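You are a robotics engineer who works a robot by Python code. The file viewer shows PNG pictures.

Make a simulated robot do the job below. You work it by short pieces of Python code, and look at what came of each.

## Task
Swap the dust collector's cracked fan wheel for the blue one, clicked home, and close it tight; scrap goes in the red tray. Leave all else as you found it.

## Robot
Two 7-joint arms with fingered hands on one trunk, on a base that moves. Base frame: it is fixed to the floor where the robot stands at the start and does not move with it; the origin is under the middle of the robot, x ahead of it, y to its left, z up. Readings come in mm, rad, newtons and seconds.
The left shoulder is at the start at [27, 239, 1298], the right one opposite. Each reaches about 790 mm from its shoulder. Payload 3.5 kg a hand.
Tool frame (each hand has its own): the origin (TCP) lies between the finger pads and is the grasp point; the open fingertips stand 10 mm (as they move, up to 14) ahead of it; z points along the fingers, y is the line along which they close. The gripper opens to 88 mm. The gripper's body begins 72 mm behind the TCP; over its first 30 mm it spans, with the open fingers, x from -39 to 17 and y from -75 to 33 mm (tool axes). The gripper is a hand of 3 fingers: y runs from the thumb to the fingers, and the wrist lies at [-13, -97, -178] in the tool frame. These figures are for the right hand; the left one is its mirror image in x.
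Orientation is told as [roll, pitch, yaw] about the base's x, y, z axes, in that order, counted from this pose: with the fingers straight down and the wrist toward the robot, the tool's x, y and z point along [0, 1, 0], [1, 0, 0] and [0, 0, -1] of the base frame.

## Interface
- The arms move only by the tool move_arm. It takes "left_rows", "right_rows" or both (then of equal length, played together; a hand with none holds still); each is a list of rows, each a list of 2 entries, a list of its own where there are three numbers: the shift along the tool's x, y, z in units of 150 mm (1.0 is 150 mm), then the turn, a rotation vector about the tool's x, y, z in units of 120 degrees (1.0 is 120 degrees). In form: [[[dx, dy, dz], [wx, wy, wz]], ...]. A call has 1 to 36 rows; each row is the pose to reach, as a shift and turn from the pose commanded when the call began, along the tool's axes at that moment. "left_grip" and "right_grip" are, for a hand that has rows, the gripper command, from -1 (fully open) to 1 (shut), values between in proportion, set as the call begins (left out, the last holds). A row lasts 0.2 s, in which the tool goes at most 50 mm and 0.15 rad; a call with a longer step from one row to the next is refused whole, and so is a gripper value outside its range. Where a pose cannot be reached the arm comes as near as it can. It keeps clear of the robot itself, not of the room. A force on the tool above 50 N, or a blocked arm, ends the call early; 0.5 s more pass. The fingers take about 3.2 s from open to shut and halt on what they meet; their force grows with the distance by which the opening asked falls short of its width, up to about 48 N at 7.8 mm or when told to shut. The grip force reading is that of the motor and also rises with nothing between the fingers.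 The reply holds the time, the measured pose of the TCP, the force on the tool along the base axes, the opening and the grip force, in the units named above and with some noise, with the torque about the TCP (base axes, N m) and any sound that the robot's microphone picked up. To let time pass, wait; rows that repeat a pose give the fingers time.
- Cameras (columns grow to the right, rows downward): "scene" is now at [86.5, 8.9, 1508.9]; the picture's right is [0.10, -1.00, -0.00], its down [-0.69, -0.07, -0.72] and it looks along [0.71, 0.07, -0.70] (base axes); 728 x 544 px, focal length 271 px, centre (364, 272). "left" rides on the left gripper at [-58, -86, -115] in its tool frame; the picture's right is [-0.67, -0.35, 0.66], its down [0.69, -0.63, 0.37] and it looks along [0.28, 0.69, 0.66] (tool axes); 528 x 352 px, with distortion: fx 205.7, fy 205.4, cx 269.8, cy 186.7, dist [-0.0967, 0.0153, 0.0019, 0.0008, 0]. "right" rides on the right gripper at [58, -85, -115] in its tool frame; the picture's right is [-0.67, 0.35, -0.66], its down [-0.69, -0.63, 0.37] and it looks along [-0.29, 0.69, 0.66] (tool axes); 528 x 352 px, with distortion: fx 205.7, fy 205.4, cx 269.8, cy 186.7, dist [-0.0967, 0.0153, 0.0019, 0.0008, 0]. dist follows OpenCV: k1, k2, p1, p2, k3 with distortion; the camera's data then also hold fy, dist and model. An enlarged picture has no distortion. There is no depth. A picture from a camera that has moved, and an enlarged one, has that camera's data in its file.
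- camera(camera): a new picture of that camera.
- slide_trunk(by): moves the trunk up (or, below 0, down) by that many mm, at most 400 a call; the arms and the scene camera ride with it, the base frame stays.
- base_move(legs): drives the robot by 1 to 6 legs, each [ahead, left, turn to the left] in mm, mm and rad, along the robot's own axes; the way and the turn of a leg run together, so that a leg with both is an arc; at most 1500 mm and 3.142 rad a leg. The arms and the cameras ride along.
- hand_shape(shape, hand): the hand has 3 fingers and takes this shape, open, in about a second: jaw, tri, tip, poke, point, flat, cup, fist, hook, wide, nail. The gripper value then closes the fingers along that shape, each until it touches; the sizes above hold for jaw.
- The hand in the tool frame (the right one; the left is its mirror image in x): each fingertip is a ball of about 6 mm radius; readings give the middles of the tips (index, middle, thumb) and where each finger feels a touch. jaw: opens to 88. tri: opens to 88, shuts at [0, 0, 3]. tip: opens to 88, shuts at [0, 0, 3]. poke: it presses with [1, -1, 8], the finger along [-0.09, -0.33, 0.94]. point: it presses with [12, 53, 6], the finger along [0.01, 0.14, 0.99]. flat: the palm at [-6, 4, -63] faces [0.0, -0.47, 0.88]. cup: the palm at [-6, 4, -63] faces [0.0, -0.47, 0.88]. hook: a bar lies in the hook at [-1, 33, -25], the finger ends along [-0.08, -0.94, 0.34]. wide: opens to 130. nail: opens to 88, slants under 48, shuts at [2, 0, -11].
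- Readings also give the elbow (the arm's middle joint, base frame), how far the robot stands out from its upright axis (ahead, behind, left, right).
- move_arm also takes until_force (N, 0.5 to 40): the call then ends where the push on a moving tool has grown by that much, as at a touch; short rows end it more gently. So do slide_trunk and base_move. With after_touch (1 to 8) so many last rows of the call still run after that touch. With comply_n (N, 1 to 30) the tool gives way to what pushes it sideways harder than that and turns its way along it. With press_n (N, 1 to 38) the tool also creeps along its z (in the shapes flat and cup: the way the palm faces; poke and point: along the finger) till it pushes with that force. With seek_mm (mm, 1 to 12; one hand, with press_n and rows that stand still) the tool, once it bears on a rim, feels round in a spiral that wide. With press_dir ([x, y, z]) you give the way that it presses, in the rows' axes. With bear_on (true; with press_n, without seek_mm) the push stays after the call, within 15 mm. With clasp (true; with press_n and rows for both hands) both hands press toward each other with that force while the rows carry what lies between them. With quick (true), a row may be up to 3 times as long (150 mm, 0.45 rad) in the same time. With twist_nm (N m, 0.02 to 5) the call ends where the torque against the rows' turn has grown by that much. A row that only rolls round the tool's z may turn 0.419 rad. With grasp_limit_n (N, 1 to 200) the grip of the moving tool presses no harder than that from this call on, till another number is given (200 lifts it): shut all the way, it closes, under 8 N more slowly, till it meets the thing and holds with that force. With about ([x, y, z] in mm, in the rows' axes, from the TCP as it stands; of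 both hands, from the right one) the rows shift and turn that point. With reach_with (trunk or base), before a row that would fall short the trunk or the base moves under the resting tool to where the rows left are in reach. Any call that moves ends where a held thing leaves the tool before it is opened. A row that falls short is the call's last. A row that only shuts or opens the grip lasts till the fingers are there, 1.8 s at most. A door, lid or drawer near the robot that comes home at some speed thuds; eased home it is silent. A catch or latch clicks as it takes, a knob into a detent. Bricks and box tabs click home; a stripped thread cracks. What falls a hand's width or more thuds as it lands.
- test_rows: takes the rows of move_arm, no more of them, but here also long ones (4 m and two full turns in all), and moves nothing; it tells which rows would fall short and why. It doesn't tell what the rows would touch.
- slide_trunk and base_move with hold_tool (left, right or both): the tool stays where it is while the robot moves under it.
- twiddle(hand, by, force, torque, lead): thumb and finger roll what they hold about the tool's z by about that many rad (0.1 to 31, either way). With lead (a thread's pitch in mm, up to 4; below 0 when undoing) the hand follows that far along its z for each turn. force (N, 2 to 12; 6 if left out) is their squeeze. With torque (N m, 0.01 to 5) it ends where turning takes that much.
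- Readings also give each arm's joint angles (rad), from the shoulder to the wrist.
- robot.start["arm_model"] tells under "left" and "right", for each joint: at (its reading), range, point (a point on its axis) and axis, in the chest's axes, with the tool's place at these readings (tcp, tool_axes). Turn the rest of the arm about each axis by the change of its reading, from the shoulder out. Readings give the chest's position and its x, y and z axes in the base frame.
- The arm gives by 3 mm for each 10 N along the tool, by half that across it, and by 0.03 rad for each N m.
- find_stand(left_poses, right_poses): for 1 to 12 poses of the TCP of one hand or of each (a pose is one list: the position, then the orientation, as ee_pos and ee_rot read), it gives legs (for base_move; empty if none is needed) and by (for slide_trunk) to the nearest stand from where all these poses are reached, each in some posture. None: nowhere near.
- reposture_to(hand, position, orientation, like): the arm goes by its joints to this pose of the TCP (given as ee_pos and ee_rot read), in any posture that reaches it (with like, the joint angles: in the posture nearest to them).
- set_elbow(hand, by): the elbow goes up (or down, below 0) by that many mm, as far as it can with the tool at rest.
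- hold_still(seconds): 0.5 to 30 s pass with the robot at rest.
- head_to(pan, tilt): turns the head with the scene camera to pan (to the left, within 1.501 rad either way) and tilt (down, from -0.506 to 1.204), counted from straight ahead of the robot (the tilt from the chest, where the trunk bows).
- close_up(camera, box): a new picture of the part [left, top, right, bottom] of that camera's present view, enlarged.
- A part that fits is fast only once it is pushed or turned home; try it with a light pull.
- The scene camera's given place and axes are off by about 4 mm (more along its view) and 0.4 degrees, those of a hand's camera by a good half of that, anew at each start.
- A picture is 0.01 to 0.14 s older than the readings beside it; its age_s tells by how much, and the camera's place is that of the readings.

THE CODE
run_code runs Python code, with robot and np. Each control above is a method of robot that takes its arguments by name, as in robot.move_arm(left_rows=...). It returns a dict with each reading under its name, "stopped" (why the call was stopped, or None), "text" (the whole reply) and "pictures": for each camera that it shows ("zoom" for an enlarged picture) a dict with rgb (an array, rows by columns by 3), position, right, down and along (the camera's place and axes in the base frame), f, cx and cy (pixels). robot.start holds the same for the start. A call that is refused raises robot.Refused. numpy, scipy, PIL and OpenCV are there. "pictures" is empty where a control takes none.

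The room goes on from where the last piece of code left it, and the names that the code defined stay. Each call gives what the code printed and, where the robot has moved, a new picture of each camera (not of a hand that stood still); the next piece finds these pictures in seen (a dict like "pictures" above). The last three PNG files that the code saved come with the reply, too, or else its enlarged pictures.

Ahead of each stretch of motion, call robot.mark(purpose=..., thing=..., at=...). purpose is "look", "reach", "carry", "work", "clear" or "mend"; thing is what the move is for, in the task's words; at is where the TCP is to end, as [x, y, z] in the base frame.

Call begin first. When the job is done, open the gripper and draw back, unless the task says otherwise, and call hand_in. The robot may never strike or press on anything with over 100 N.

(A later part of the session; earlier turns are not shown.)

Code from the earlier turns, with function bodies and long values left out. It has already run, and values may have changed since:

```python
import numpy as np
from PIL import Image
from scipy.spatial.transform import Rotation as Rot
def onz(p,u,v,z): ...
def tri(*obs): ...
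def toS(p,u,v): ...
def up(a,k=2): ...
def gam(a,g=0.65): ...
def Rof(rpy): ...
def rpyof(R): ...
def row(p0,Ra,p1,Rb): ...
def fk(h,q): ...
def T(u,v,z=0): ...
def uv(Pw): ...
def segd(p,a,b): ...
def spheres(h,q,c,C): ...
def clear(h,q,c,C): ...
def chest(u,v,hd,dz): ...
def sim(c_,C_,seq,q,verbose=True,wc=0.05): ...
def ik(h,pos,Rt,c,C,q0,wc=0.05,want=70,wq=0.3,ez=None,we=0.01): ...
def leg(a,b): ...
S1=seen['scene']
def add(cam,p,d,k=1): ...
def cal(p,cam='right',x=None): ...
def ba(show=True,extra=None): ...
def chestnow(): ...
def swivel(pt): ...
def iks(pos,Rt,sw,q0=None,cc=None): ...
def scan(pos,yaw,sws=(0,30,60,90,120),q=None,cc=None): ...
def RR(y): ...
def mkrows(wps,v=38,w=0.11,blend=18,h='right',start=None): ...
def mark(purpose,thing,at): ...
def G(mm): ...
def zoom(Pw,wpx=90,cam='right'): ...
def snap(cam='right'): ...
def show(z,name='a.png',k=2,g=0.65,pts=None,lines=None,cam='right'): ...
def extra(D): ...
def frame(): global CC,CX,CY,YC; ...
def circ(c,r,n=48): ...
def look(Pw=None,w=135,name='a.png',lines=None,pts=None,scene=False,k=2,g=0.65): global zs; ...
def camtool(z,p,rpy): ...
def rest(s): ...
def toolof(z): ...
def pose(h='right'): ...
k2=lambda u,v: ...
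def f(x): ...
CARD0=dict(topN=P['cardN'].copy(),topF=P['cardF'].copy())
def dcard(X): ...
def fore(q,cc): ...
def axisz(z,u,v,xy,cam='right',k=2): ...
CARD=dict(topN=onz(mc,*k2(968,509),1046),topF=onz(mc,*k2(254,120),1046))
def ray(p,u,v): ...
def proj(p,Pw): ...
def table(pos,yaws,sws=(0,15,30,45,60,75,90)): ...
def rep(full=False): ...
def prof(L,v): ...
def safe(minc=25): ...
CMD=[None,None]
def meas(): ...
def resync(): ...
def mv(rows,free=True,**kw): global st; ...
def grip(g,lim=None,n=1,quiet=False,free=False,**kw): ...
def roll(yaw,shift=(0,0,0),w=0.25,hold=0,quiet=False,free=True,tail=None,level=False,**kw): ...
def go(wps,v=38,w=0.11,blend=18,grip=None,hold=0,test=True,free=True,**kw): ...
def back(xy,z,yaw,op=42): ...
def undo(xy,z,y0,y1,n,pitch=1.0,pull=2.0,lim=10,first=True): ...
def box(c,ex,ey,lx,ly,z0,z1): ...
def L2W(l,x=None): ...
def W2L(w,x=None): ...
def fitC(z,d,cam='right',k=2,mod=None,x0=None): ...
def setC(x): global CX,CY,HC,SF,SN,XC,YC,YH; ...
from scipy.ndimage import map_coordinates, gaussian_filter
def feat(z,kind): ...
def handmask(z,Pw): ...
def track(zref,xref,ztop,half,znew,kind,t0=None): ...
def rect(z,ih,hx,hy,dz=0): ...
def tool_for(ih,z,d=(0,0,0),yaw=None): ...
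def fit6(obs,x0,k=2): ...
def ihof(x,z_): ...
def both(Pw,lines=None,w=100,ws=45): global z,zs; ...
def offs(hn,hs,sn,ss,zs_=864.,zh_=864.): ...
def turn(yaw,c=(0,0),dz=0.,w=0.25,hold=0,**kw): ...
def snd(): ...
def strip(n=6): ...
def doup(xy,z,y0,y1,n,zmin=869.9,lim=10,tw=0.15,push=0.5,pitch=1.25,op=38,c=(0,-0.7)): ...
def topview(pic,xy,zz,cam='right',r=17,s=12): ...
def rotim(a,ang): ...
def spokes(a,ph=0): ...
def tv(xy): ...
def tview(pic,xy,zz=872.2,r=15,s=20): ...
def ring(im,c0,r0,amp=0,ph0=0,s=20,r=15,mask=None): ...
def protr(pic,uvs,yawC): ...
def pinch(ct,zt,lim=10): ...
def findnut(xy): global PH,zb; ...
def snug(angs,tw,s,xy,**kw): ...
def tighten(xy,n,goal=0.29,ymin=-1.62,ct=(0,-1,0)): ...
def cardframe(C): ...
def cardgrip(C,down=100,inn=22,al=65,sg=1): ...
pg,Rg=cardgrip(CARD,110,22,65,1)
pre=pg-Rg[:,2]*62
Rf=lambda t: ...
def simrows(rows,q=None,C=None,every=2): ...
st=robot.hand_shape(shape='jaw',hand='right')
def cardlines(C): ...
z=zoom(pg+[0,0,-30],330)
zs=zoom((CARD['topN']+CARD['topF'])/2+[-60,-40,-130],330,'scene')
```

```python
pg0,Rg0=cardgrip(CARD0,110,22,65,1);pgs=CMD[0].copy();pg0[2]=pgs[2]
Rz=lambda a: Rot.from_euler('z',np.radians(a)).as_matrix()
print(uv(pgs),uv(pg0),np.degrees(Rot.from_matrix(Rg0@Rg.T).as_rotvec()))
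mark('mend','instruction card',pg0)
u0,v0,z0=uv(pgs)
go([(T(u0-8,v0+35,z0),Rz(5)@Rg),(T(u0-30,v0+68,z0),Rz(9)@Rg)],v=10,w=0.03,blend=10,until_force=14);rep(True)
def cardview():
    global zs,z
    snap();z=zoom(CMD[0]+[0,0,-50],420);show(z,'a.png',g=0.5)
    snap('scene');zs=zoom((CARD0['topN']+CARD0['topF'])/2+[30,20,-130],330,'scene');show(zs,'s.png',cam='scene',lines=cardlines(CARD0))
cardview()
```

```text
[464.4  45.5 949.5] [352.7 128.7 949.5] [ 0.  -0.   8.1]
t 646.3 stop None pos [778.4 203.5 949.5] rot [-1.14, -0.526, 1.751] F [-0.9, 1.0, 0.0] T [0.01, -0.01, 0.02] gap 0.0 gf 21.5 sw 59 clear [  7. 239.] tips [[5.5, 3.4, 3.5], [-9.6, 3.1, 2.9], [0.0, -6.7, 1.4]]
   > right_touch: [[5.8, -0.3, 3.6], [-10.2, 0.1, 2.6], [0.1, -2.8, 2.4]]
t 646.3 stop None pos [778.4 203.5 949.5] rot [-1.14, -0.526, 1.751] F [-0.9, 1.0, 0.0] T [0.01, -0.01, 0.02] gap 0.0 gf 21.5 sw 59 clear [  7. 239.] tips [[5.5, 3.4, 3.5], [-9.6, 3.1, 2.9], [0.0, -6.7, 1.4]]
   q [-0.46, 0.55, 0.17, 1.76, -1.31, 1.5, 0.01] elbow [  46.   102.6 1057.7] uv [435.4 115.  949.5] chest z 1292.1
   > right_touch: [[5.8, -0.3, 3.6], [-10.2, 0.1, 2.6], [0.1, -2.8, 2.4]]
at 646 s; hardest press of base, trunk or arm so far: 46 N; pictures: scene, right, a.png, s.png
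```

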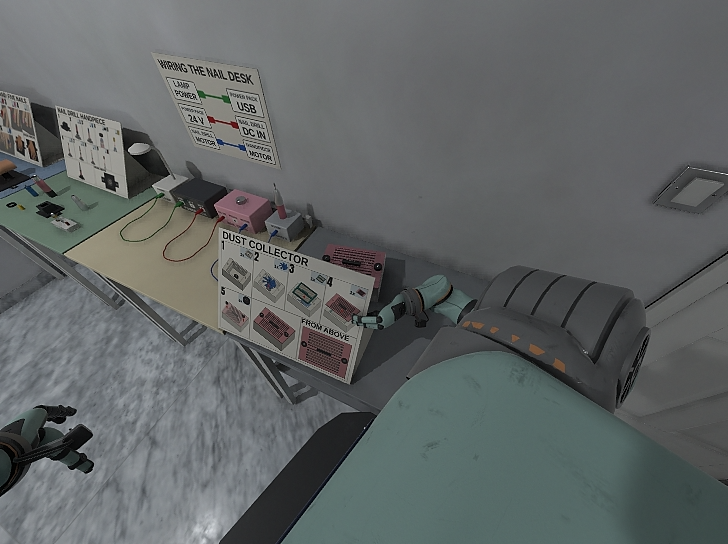

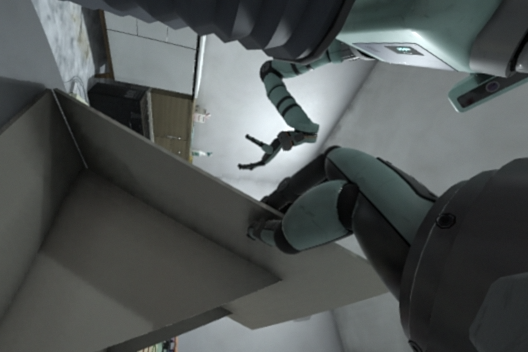

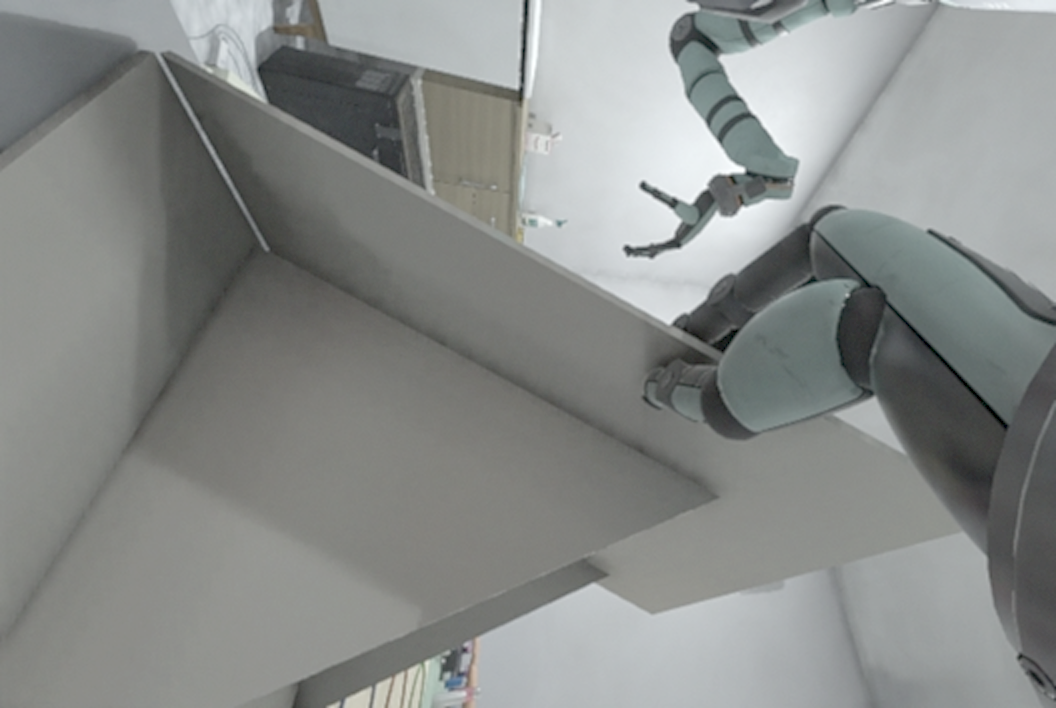

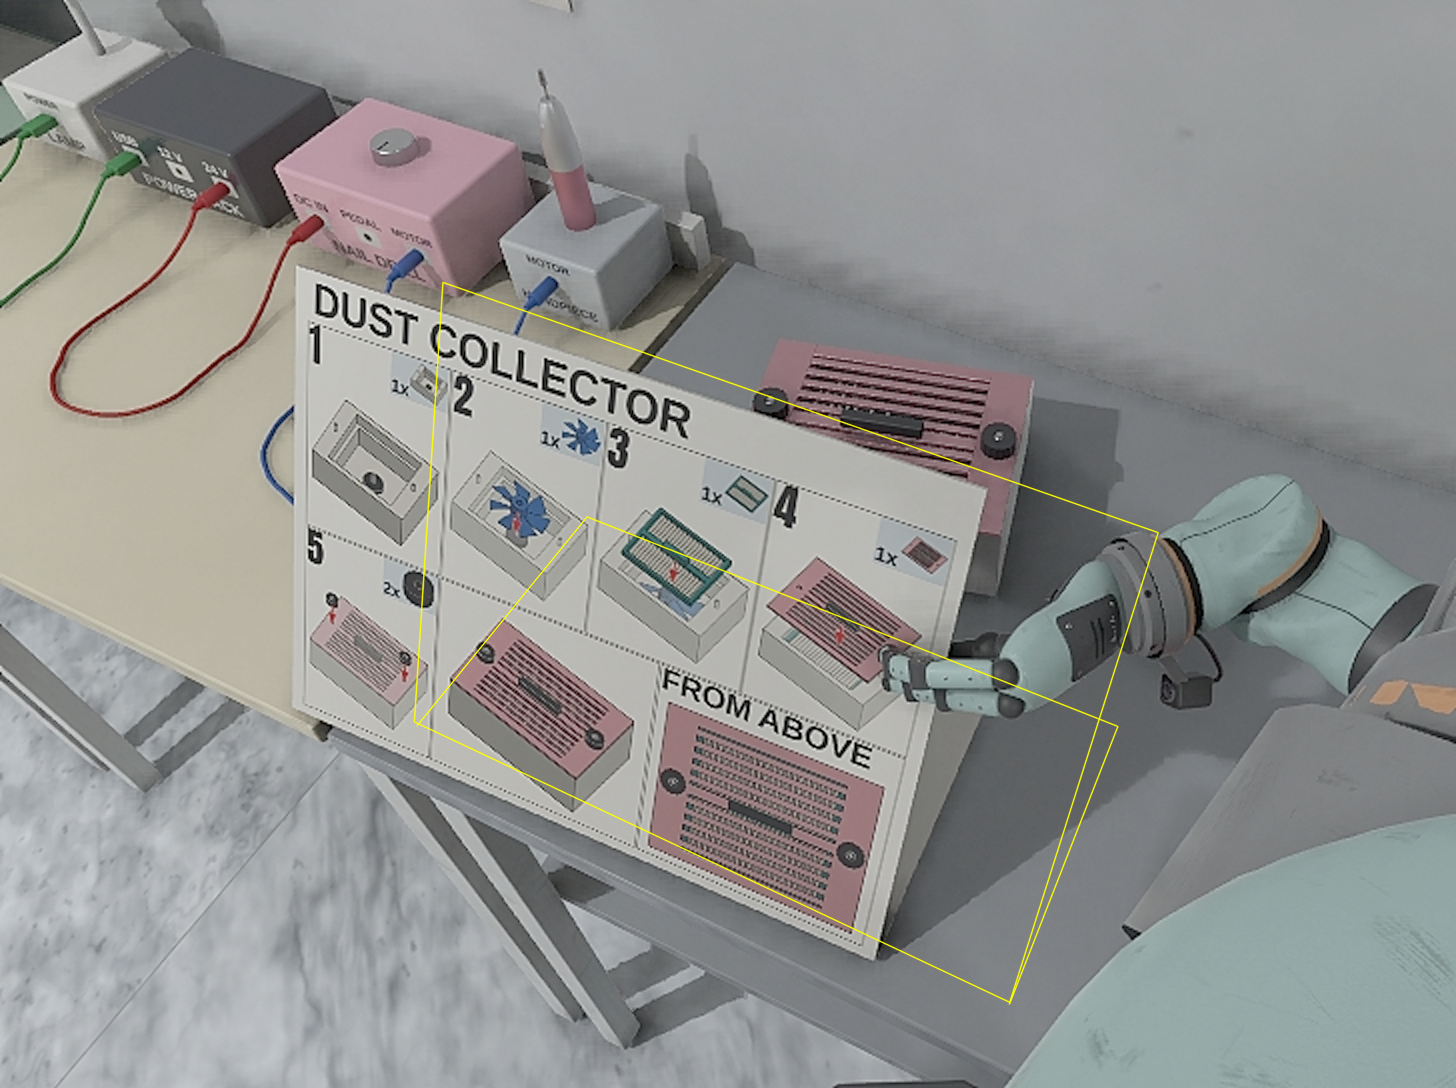

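```python
def cardfrom(n_,f_):
    C={'topN':onz(cal(zs,'scene'),*k2(*n_),1046),'topF':onz(cal(zs,'scene'),*k2(*f_),1046)}
    a,b=uv(C['topN']),uv(C['topF']);print('topN',a,'topF',b,'len',np.linalg.norm(b-a).round(1),'heading',np.degrees(np.arctan2(b[1]-a[1],b[0]-a[0])).round(2));return C
CARD1=dict(CARD);CARD.update(cardfrom((985,490),(296,266)))
d=CARD0['topN']-CARD['topN'];d[2]=0
e1,b1,_,_=cardframe(CARD);e0,b0,_,_=cardframe(CARD0);da=np.arctan2(e0[1],e0[0])-np.arctan2(e1[1],e1[0])
tgt=CARD0['topN']+Rot.from_euler('z',da).apply(CMD[0]-CARD['topN']);tgt[2]=CMD[0][2];print(uv(CMD[0]),uv(tgt),np.degrees(da))
ua,va,za=uv(CMD[0]);ub,vb,_=uv(tgt)
go([(T(ua-25,vb-2,za),Rz(8)@Rg),(T(ub+25,vb+1,za),Rz(6.5)@Rg),(T(ub,vb-1,za),Rz(6.5)@Rg)],v=11,w=0.03,blend=10,until_force=6);rep(True)
cardview()
```

```text
topN [ 414.1  170.8 1046. ] topF [ 832.7  158.2 1046. ] len 418.8 heading -1.72
[434.5 113.9 949.5] [352.8 125.7 949.5] -1.6695911916389008
t 650.3 stop None pos [698.4 180.5 949.5] rot [-1.137, -0.522, 1.713] F [0.2, 0.2, 0.3] T [-0.02, 0.04, 0.02] gap 0.0 gf 22.2 sw 74 clear [ 58. 235.] tips [[4.7, 2.2, 3.6], [-11.0, 2.7, 1.3], [-0.9, -6.6, 2.4]]
   > right_touch: [[4.7, -1.4, 3.4], [-10.6, -1.3, 2.0], [-1.0, -4.5, 1.8]]
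t 650.3 stop None pos [698.4 180.5 949.5] rot [-1.137, -0.522, 1.713] F [0.2, 0.2, 0.3] T [-0.02, 0.04, 0.02] gap 0.0 gf 22.2 sw 74 clear [ 58. 235.] tips [[4.7, 2.2, 3.6], [-11.0, 2.7, 1.3], [-0.9, -6.6, 2.4]]
   q [-0.67, 0.56, 0.26, 1.78, -1.27, 1.63, -0.17] elbow [ -10.4   80.1 1091.5] uv [352.6 124.5 949.5] chest z 1292.1
   > right_touch: [[4.7, -1.4, 3.4], [-10.6, -1.3, 2.0], [-1.0, -4.5, 1.8]]
at 650 s; hardest press of base, trunk or arm so far: 46 N; pictures: scene, right, a.png, s.png
```

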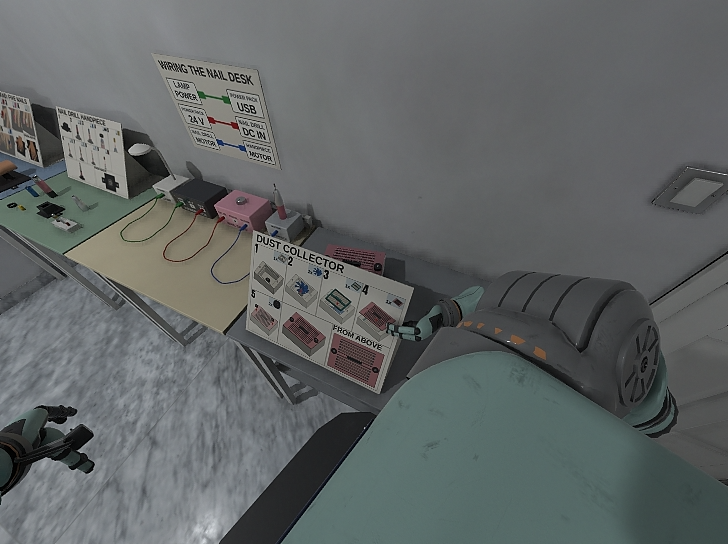

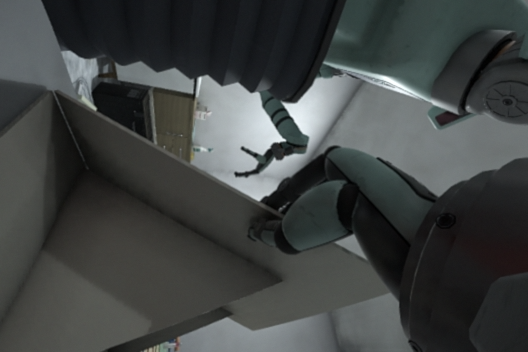

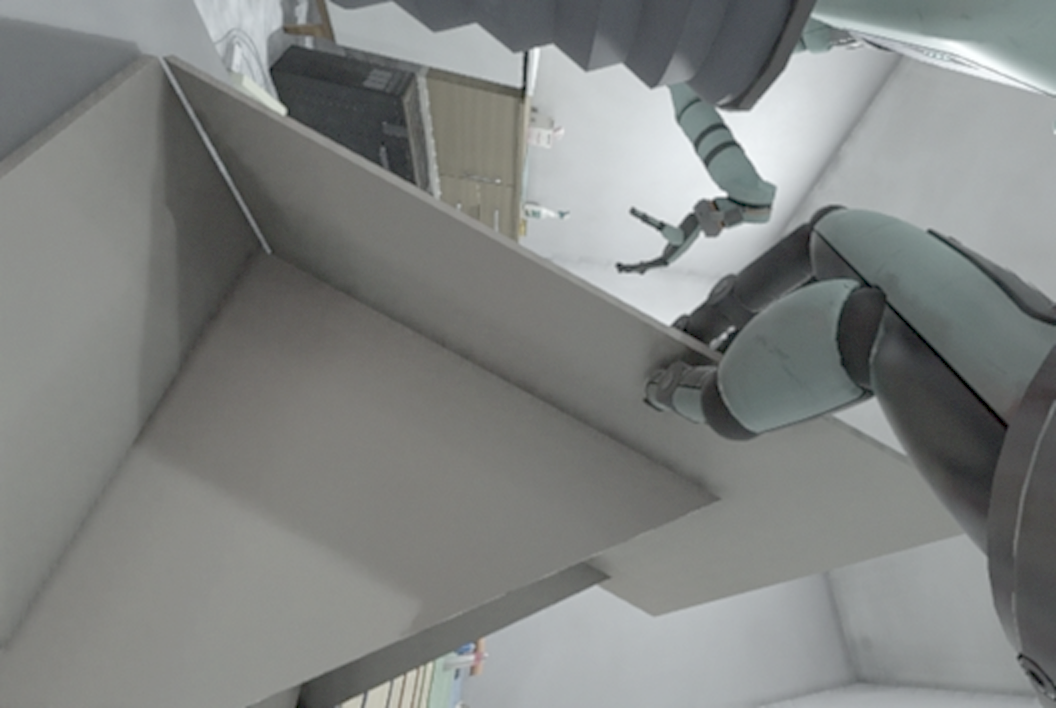

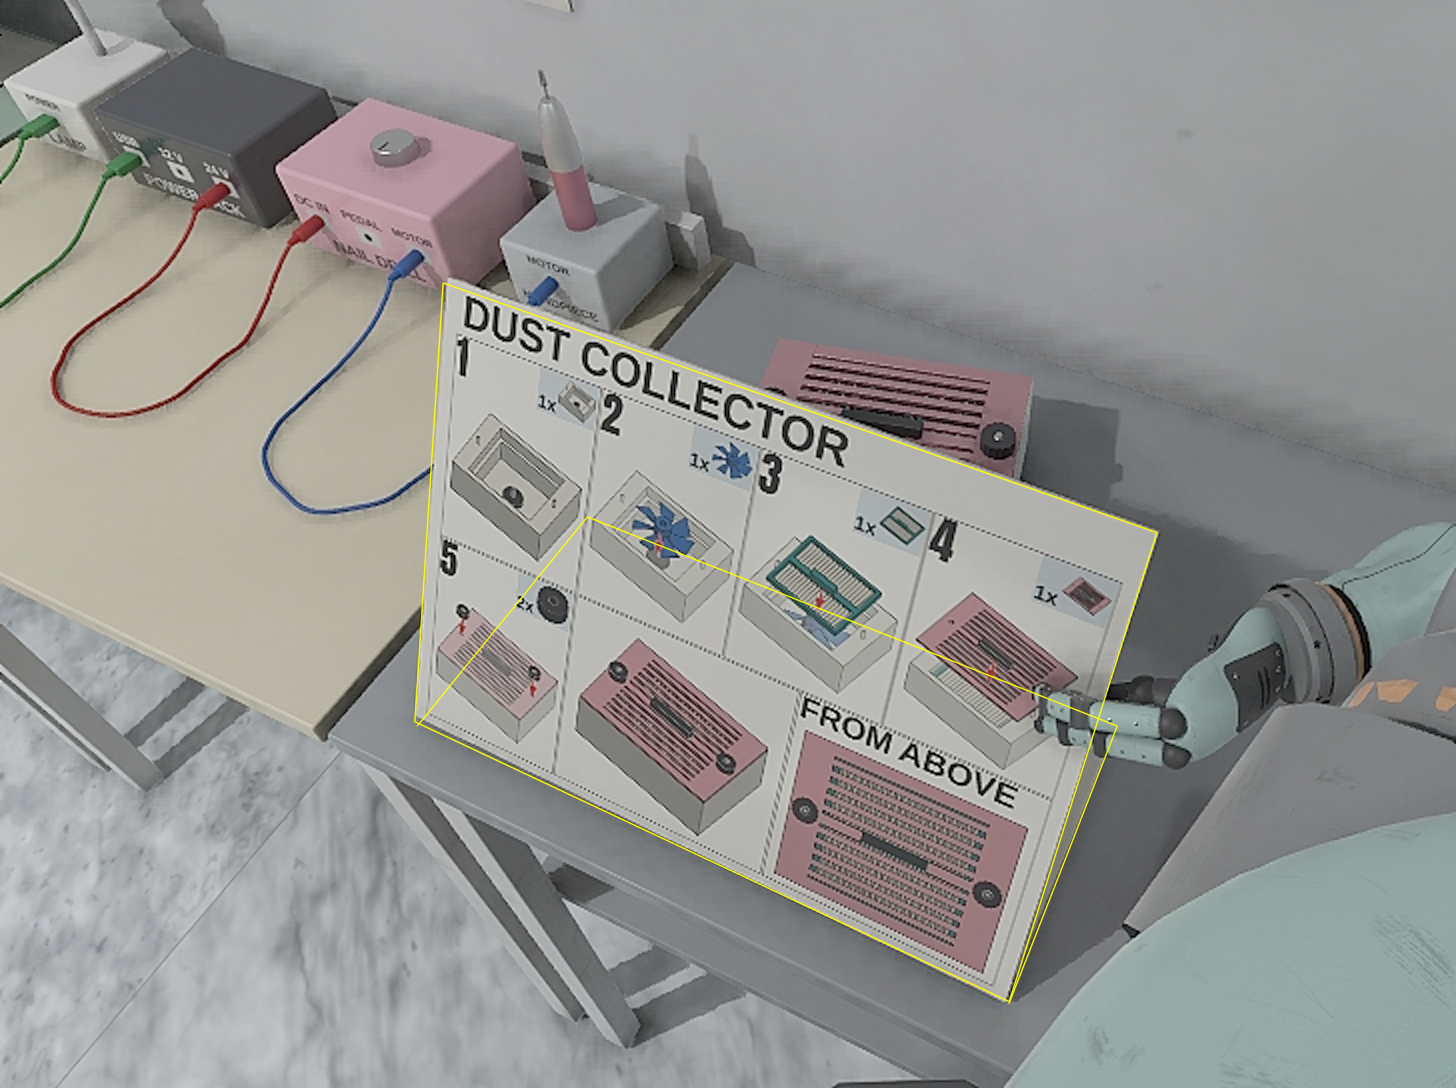

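```python
CARD.update(CARD0)
p1=CMD[0]-CMD[1][:,2]*55;p2=T(245,165,1010)
rows=mkrows([(p1,None),(p2,None)],24,0.1,12,start=tuple(CMD));print(robot.test_rows(right_rows=rows)['text']);simrows(rows)
mark('clear','instruction card',p2)
grip(G(46),free=True)
assert not st['stopped']
go([(p1,None),(p2,None)],v=24,w=0.1,blend=12,grip=-1);rep(True)
cardview()
```

```text
every row is in reach
right fingertips at the last pose, as now bent (base frame): [[599.0, 127.0, 1006.0], [605.0, 121.0, 1019.0], [602.0, 117.0, 1006.0]]
0 tcp [346.4 125.9 952. ] sw 75 elbow [ -15.8   81.8 1094.3] card 0 23 wall 234 low 884 [-0.7, 0.6, 0.3, 1.8, -1.3, 1.6, -0.2]
2 tcp [311.2 133.5 966.5] sw 81 elbow [ -36.8   78.4 1116.1] card 23 23 wall 227 low 899 [-0.8, 0.6, 0.3, 1.8, -1.2, 1.7, -0.2]
4 tcp [276.4 148.6 988. ] sw 87 elbow [ -54.7   79.4 1141.2] card 63 23 wall 211 low 920 [-0.9, 0.6, 0.4, 1.8, -1.2, 1.8, -0.3]
6 tcp [ 248.7  163.  1007.4] sw 91 elbow [ -66.4   81.9 1162.5] card 88 22 wall 197 low 939 [-0.9, 0.7, 0.5, 1.8, -1.2, 1.9, -0.4]
7 tcp [ 245.  165. 1010.] sw 91 elbow [ -67.8   82.2 1165.4] card 91 22 wall 195 low 942 [-0.9, 0.7, 0.5, 1.8, -1.2, 1.9, -0.4]
t 651.9 stop None pos [698.2 180.6 949.9] rot [-1.137, -0.523, 1.712] F [-0.5, 1.3, 0.2] T [-0.06, 0.01, -0.02] gap 44.8 gf 0.1 sw 74 clear [ -2. 235.] tips [[5.7, 28.7, 3.9], [-8.7, 29.4, 2.7], [-0.4, -30.9, 1.3]]
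   > right_mean force: [-0.4, 0.04, -0.45]
t 654.5 stop None pos [ 598.1  124.3 1009.5] rot [-1.139, -0.527, 1.711] F [0.5, 0.7, 0.3] T [0.01, 0.02, -0.02] gap 85.4 gf 0.1 sw 92 clear [ 94. 196.] tips [[5.1, 48.8, 2.2], [-8.2, 49.5, 3.1], [-0.1, -49.8, 1.2]]
t 654.5 stop None pos [ 598.1  124.3 1009.5] rot [-1.139, -0.527, 1.711] F [0.5, 0.7, 0.3] T [0.01, 0.02, -0.02] gap 85.4 gf 0.1 sw 92 clear [ 94. 196.] tips [[5.1, 48.8, 2.2], [-8.2, 49.5, 3.1], [-0.1, -49.8, 1.2]]
   q [-0.95, 0.67, 0.46, 1.77, -1.18, 1.92, -0.37] elbow [ -62.7   84.9 1165.1] uv [ 244.5  163.3 1009.5] chest z 1290.9
at 654 s; hardest press of base, trunk or arm so far: 46 N; pictures: scene, right, a.png, s.png
```

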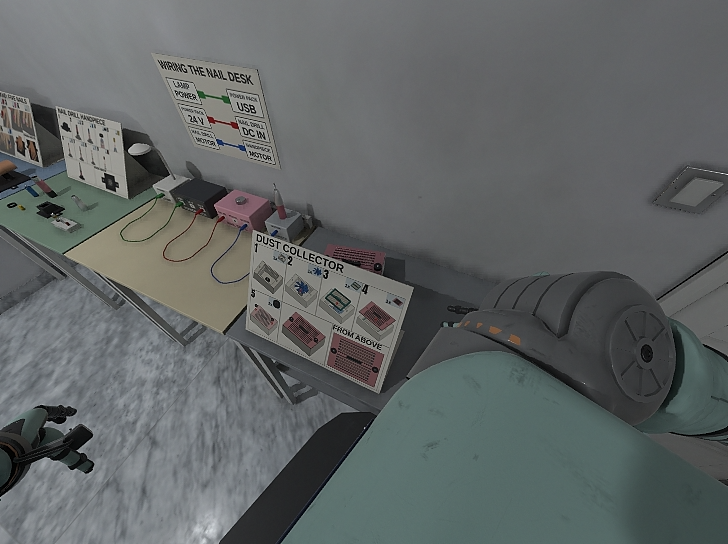

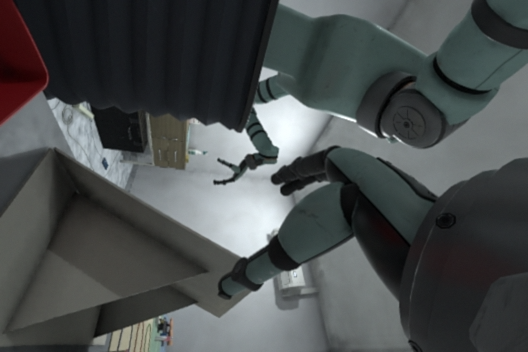

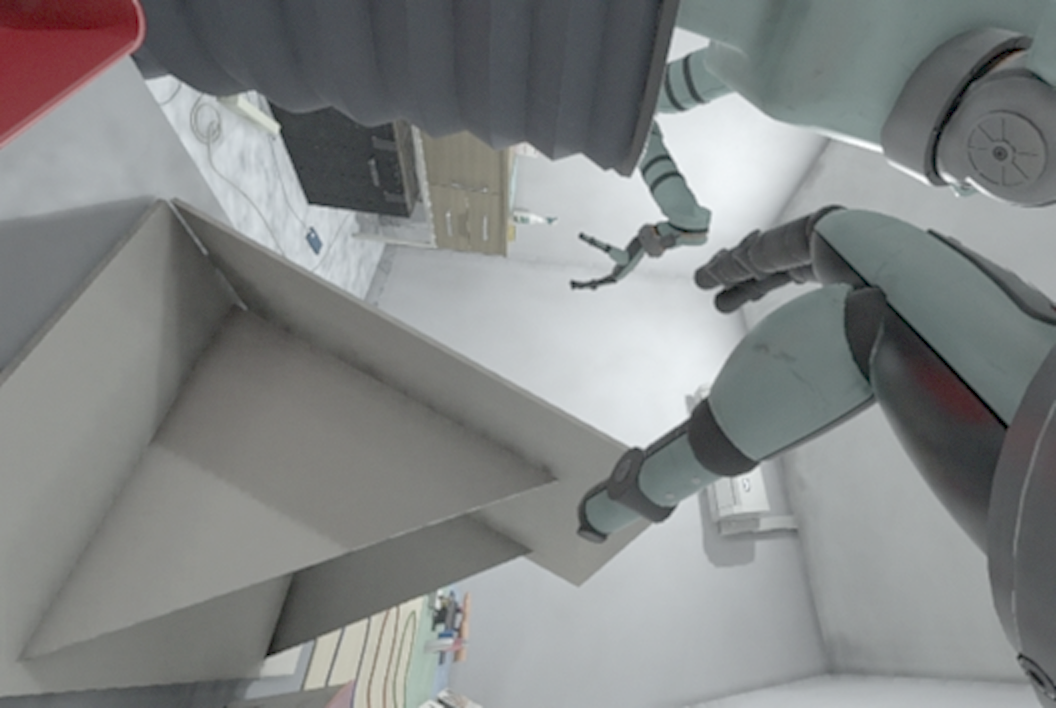

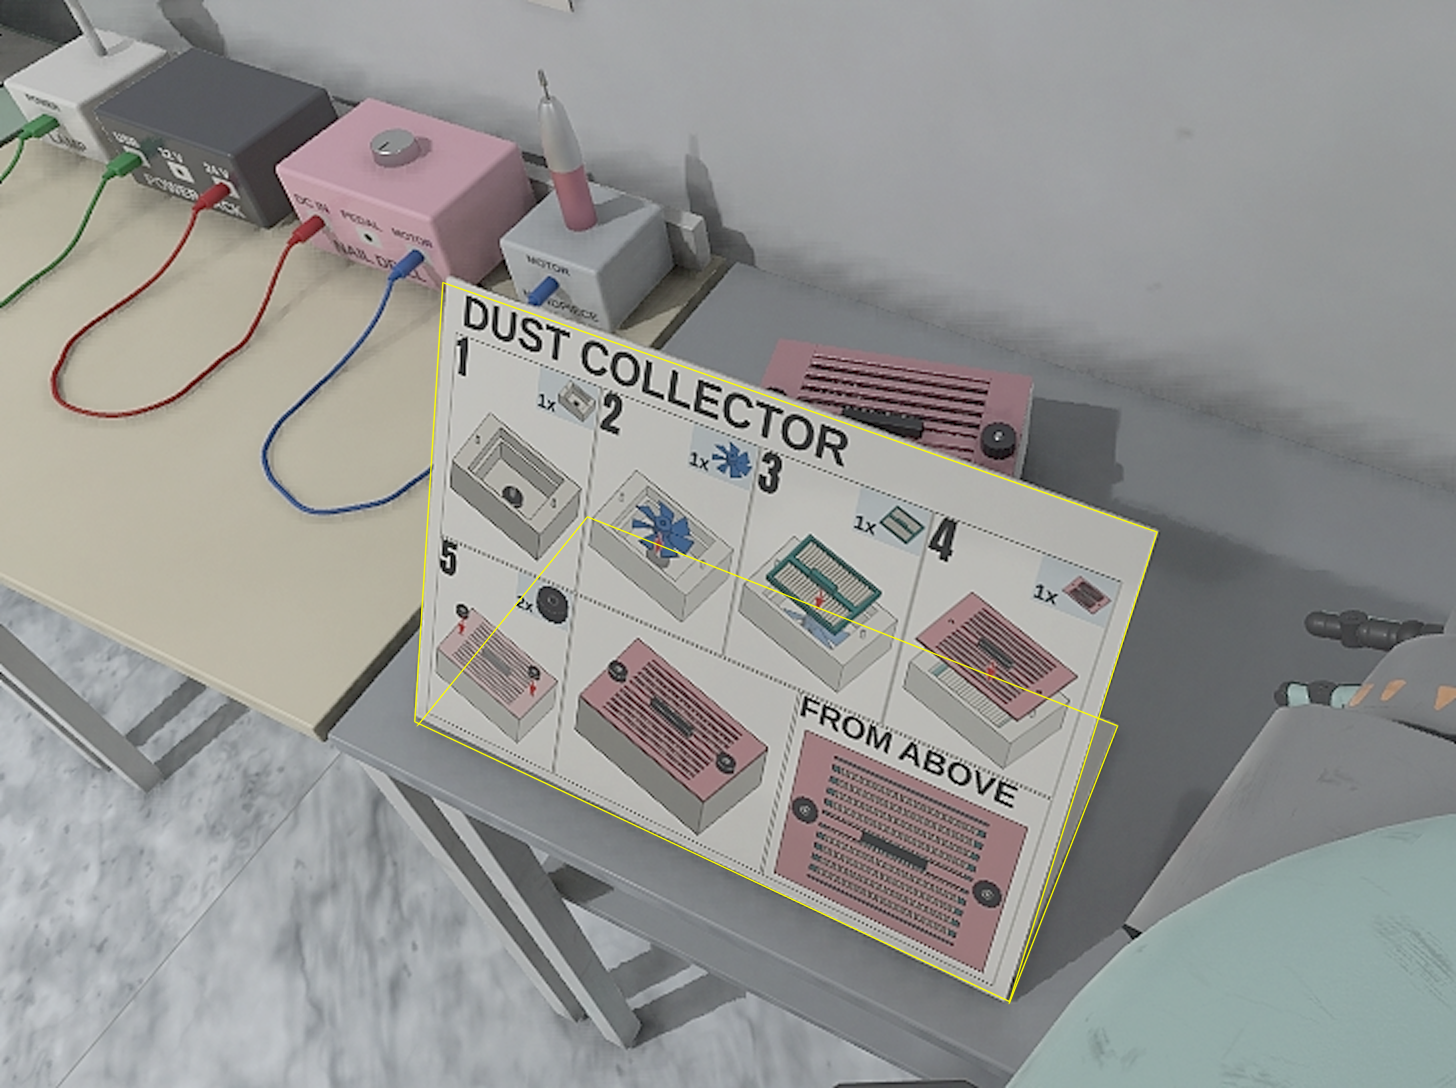

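```python
for k in ('S0','S1','S3','s1','s2','s3'): print(k,globals()[k]['position'],round(globals()[k]['f']))
def ortho(pic,cam,zz=786,u=(0,1400),v=(-60,560),s=1.0):
    gu,gv=np.meshgrid(np.arange(u[1],u[0],-1/s),np.arange(v[1],v[0],-1/s));o=T(0,0,zz);P=o+gu.ravel()[:,None]*(T(1,0,zz)-o)+gv.ravel()[:,None]*(T(0,1,zz)-o)
    w=proj(cal(pic,cam),P)
    return gam(np.stack([map_coordinates(pic['rgb'][:,:,c].astype(float),[w[:,1],w[:,0]],order=1).reshape(gu.shape) for c in range(3)],2).astype(np.uint8),0.65)
Image.fromarray(np.vstack([ortho(S1,'scene'),ortho(snap('scene'),'scene')])).save('a.png')
Image.fromarray(gam(up(snap('left')['rgb'],2),0.65)).save('b.png')
```

```text
S0 [  86.5    8.9 1508.9] 271
S1 [ 588.2  464.6 1500.7] 271
S3 [ 586.2  465.8 1501.9] 271
s1 [ 587.2  462.7 1500.3] 1971
s2 [ 587.6  462.8 1500.1] 1971
s3 [ 588.2  463.6 1501.8] 1971
at 654 s; hardest press of base, trunk or arm so far: 46 N; pictures: a.png, b.png
```

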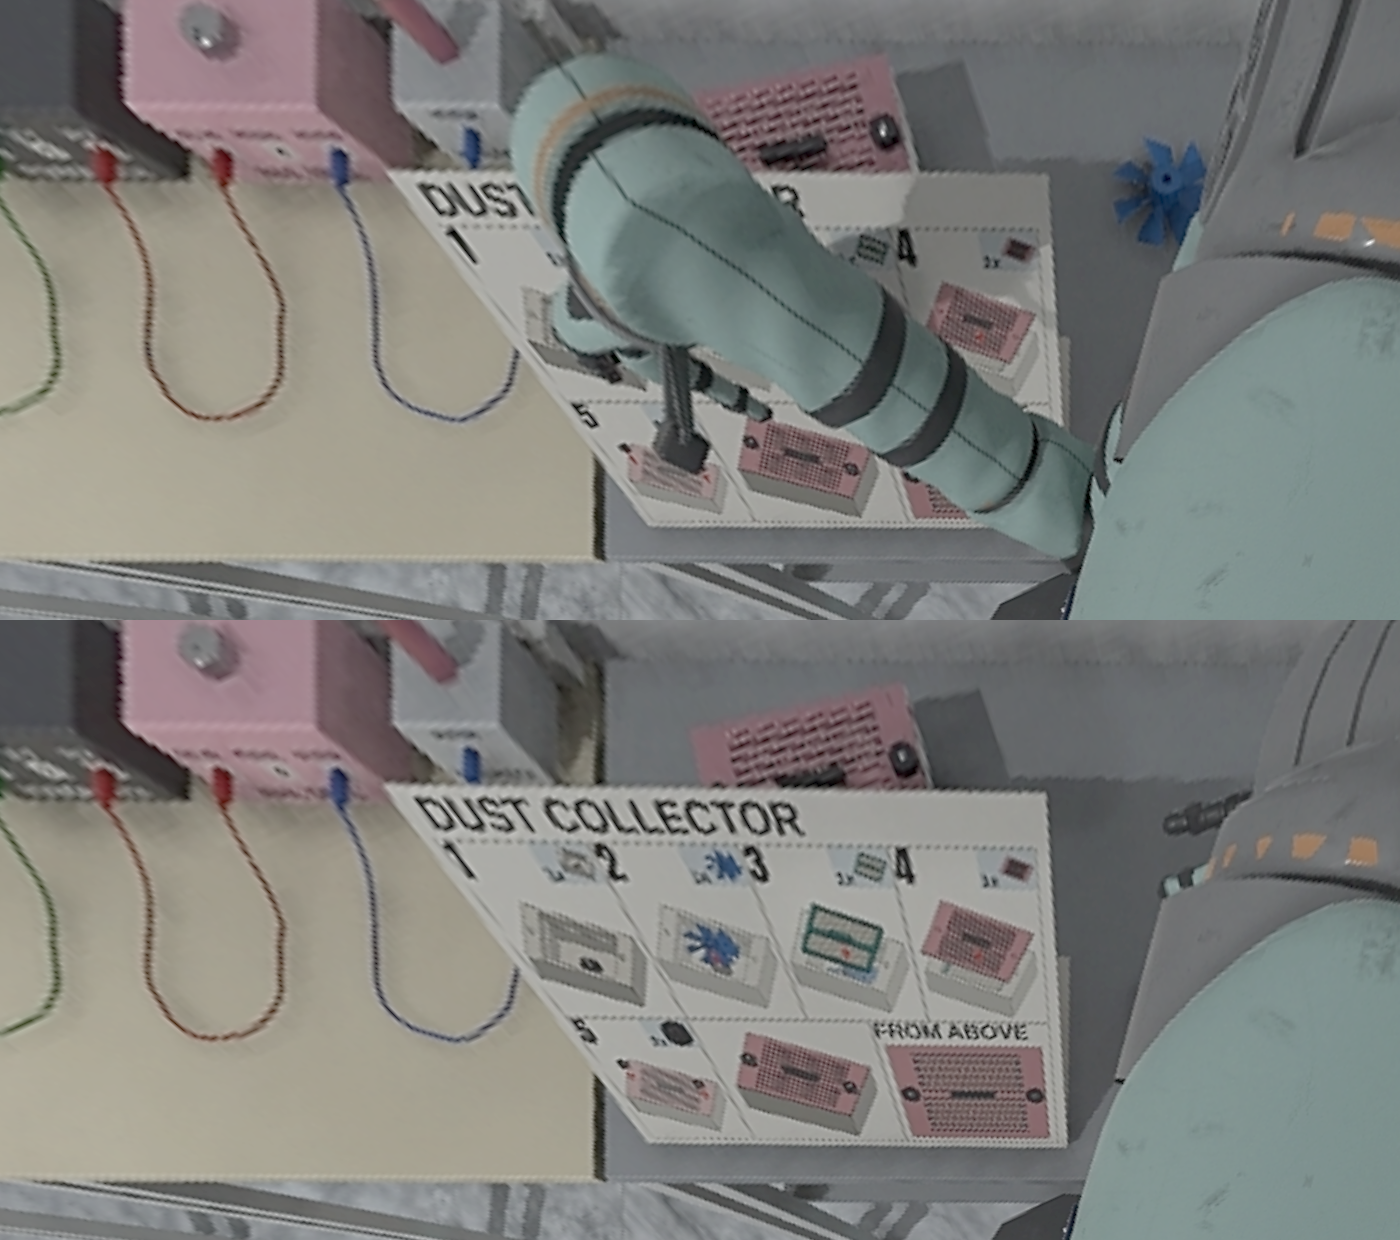

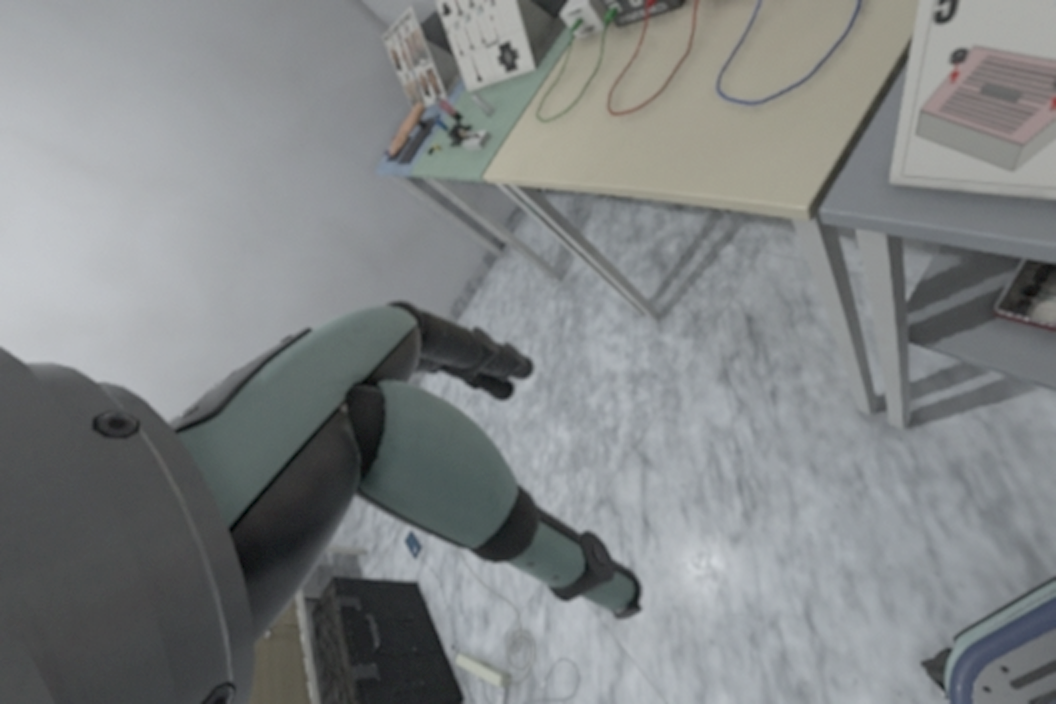

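Request:
hand_in()

```text
Handed in.
```

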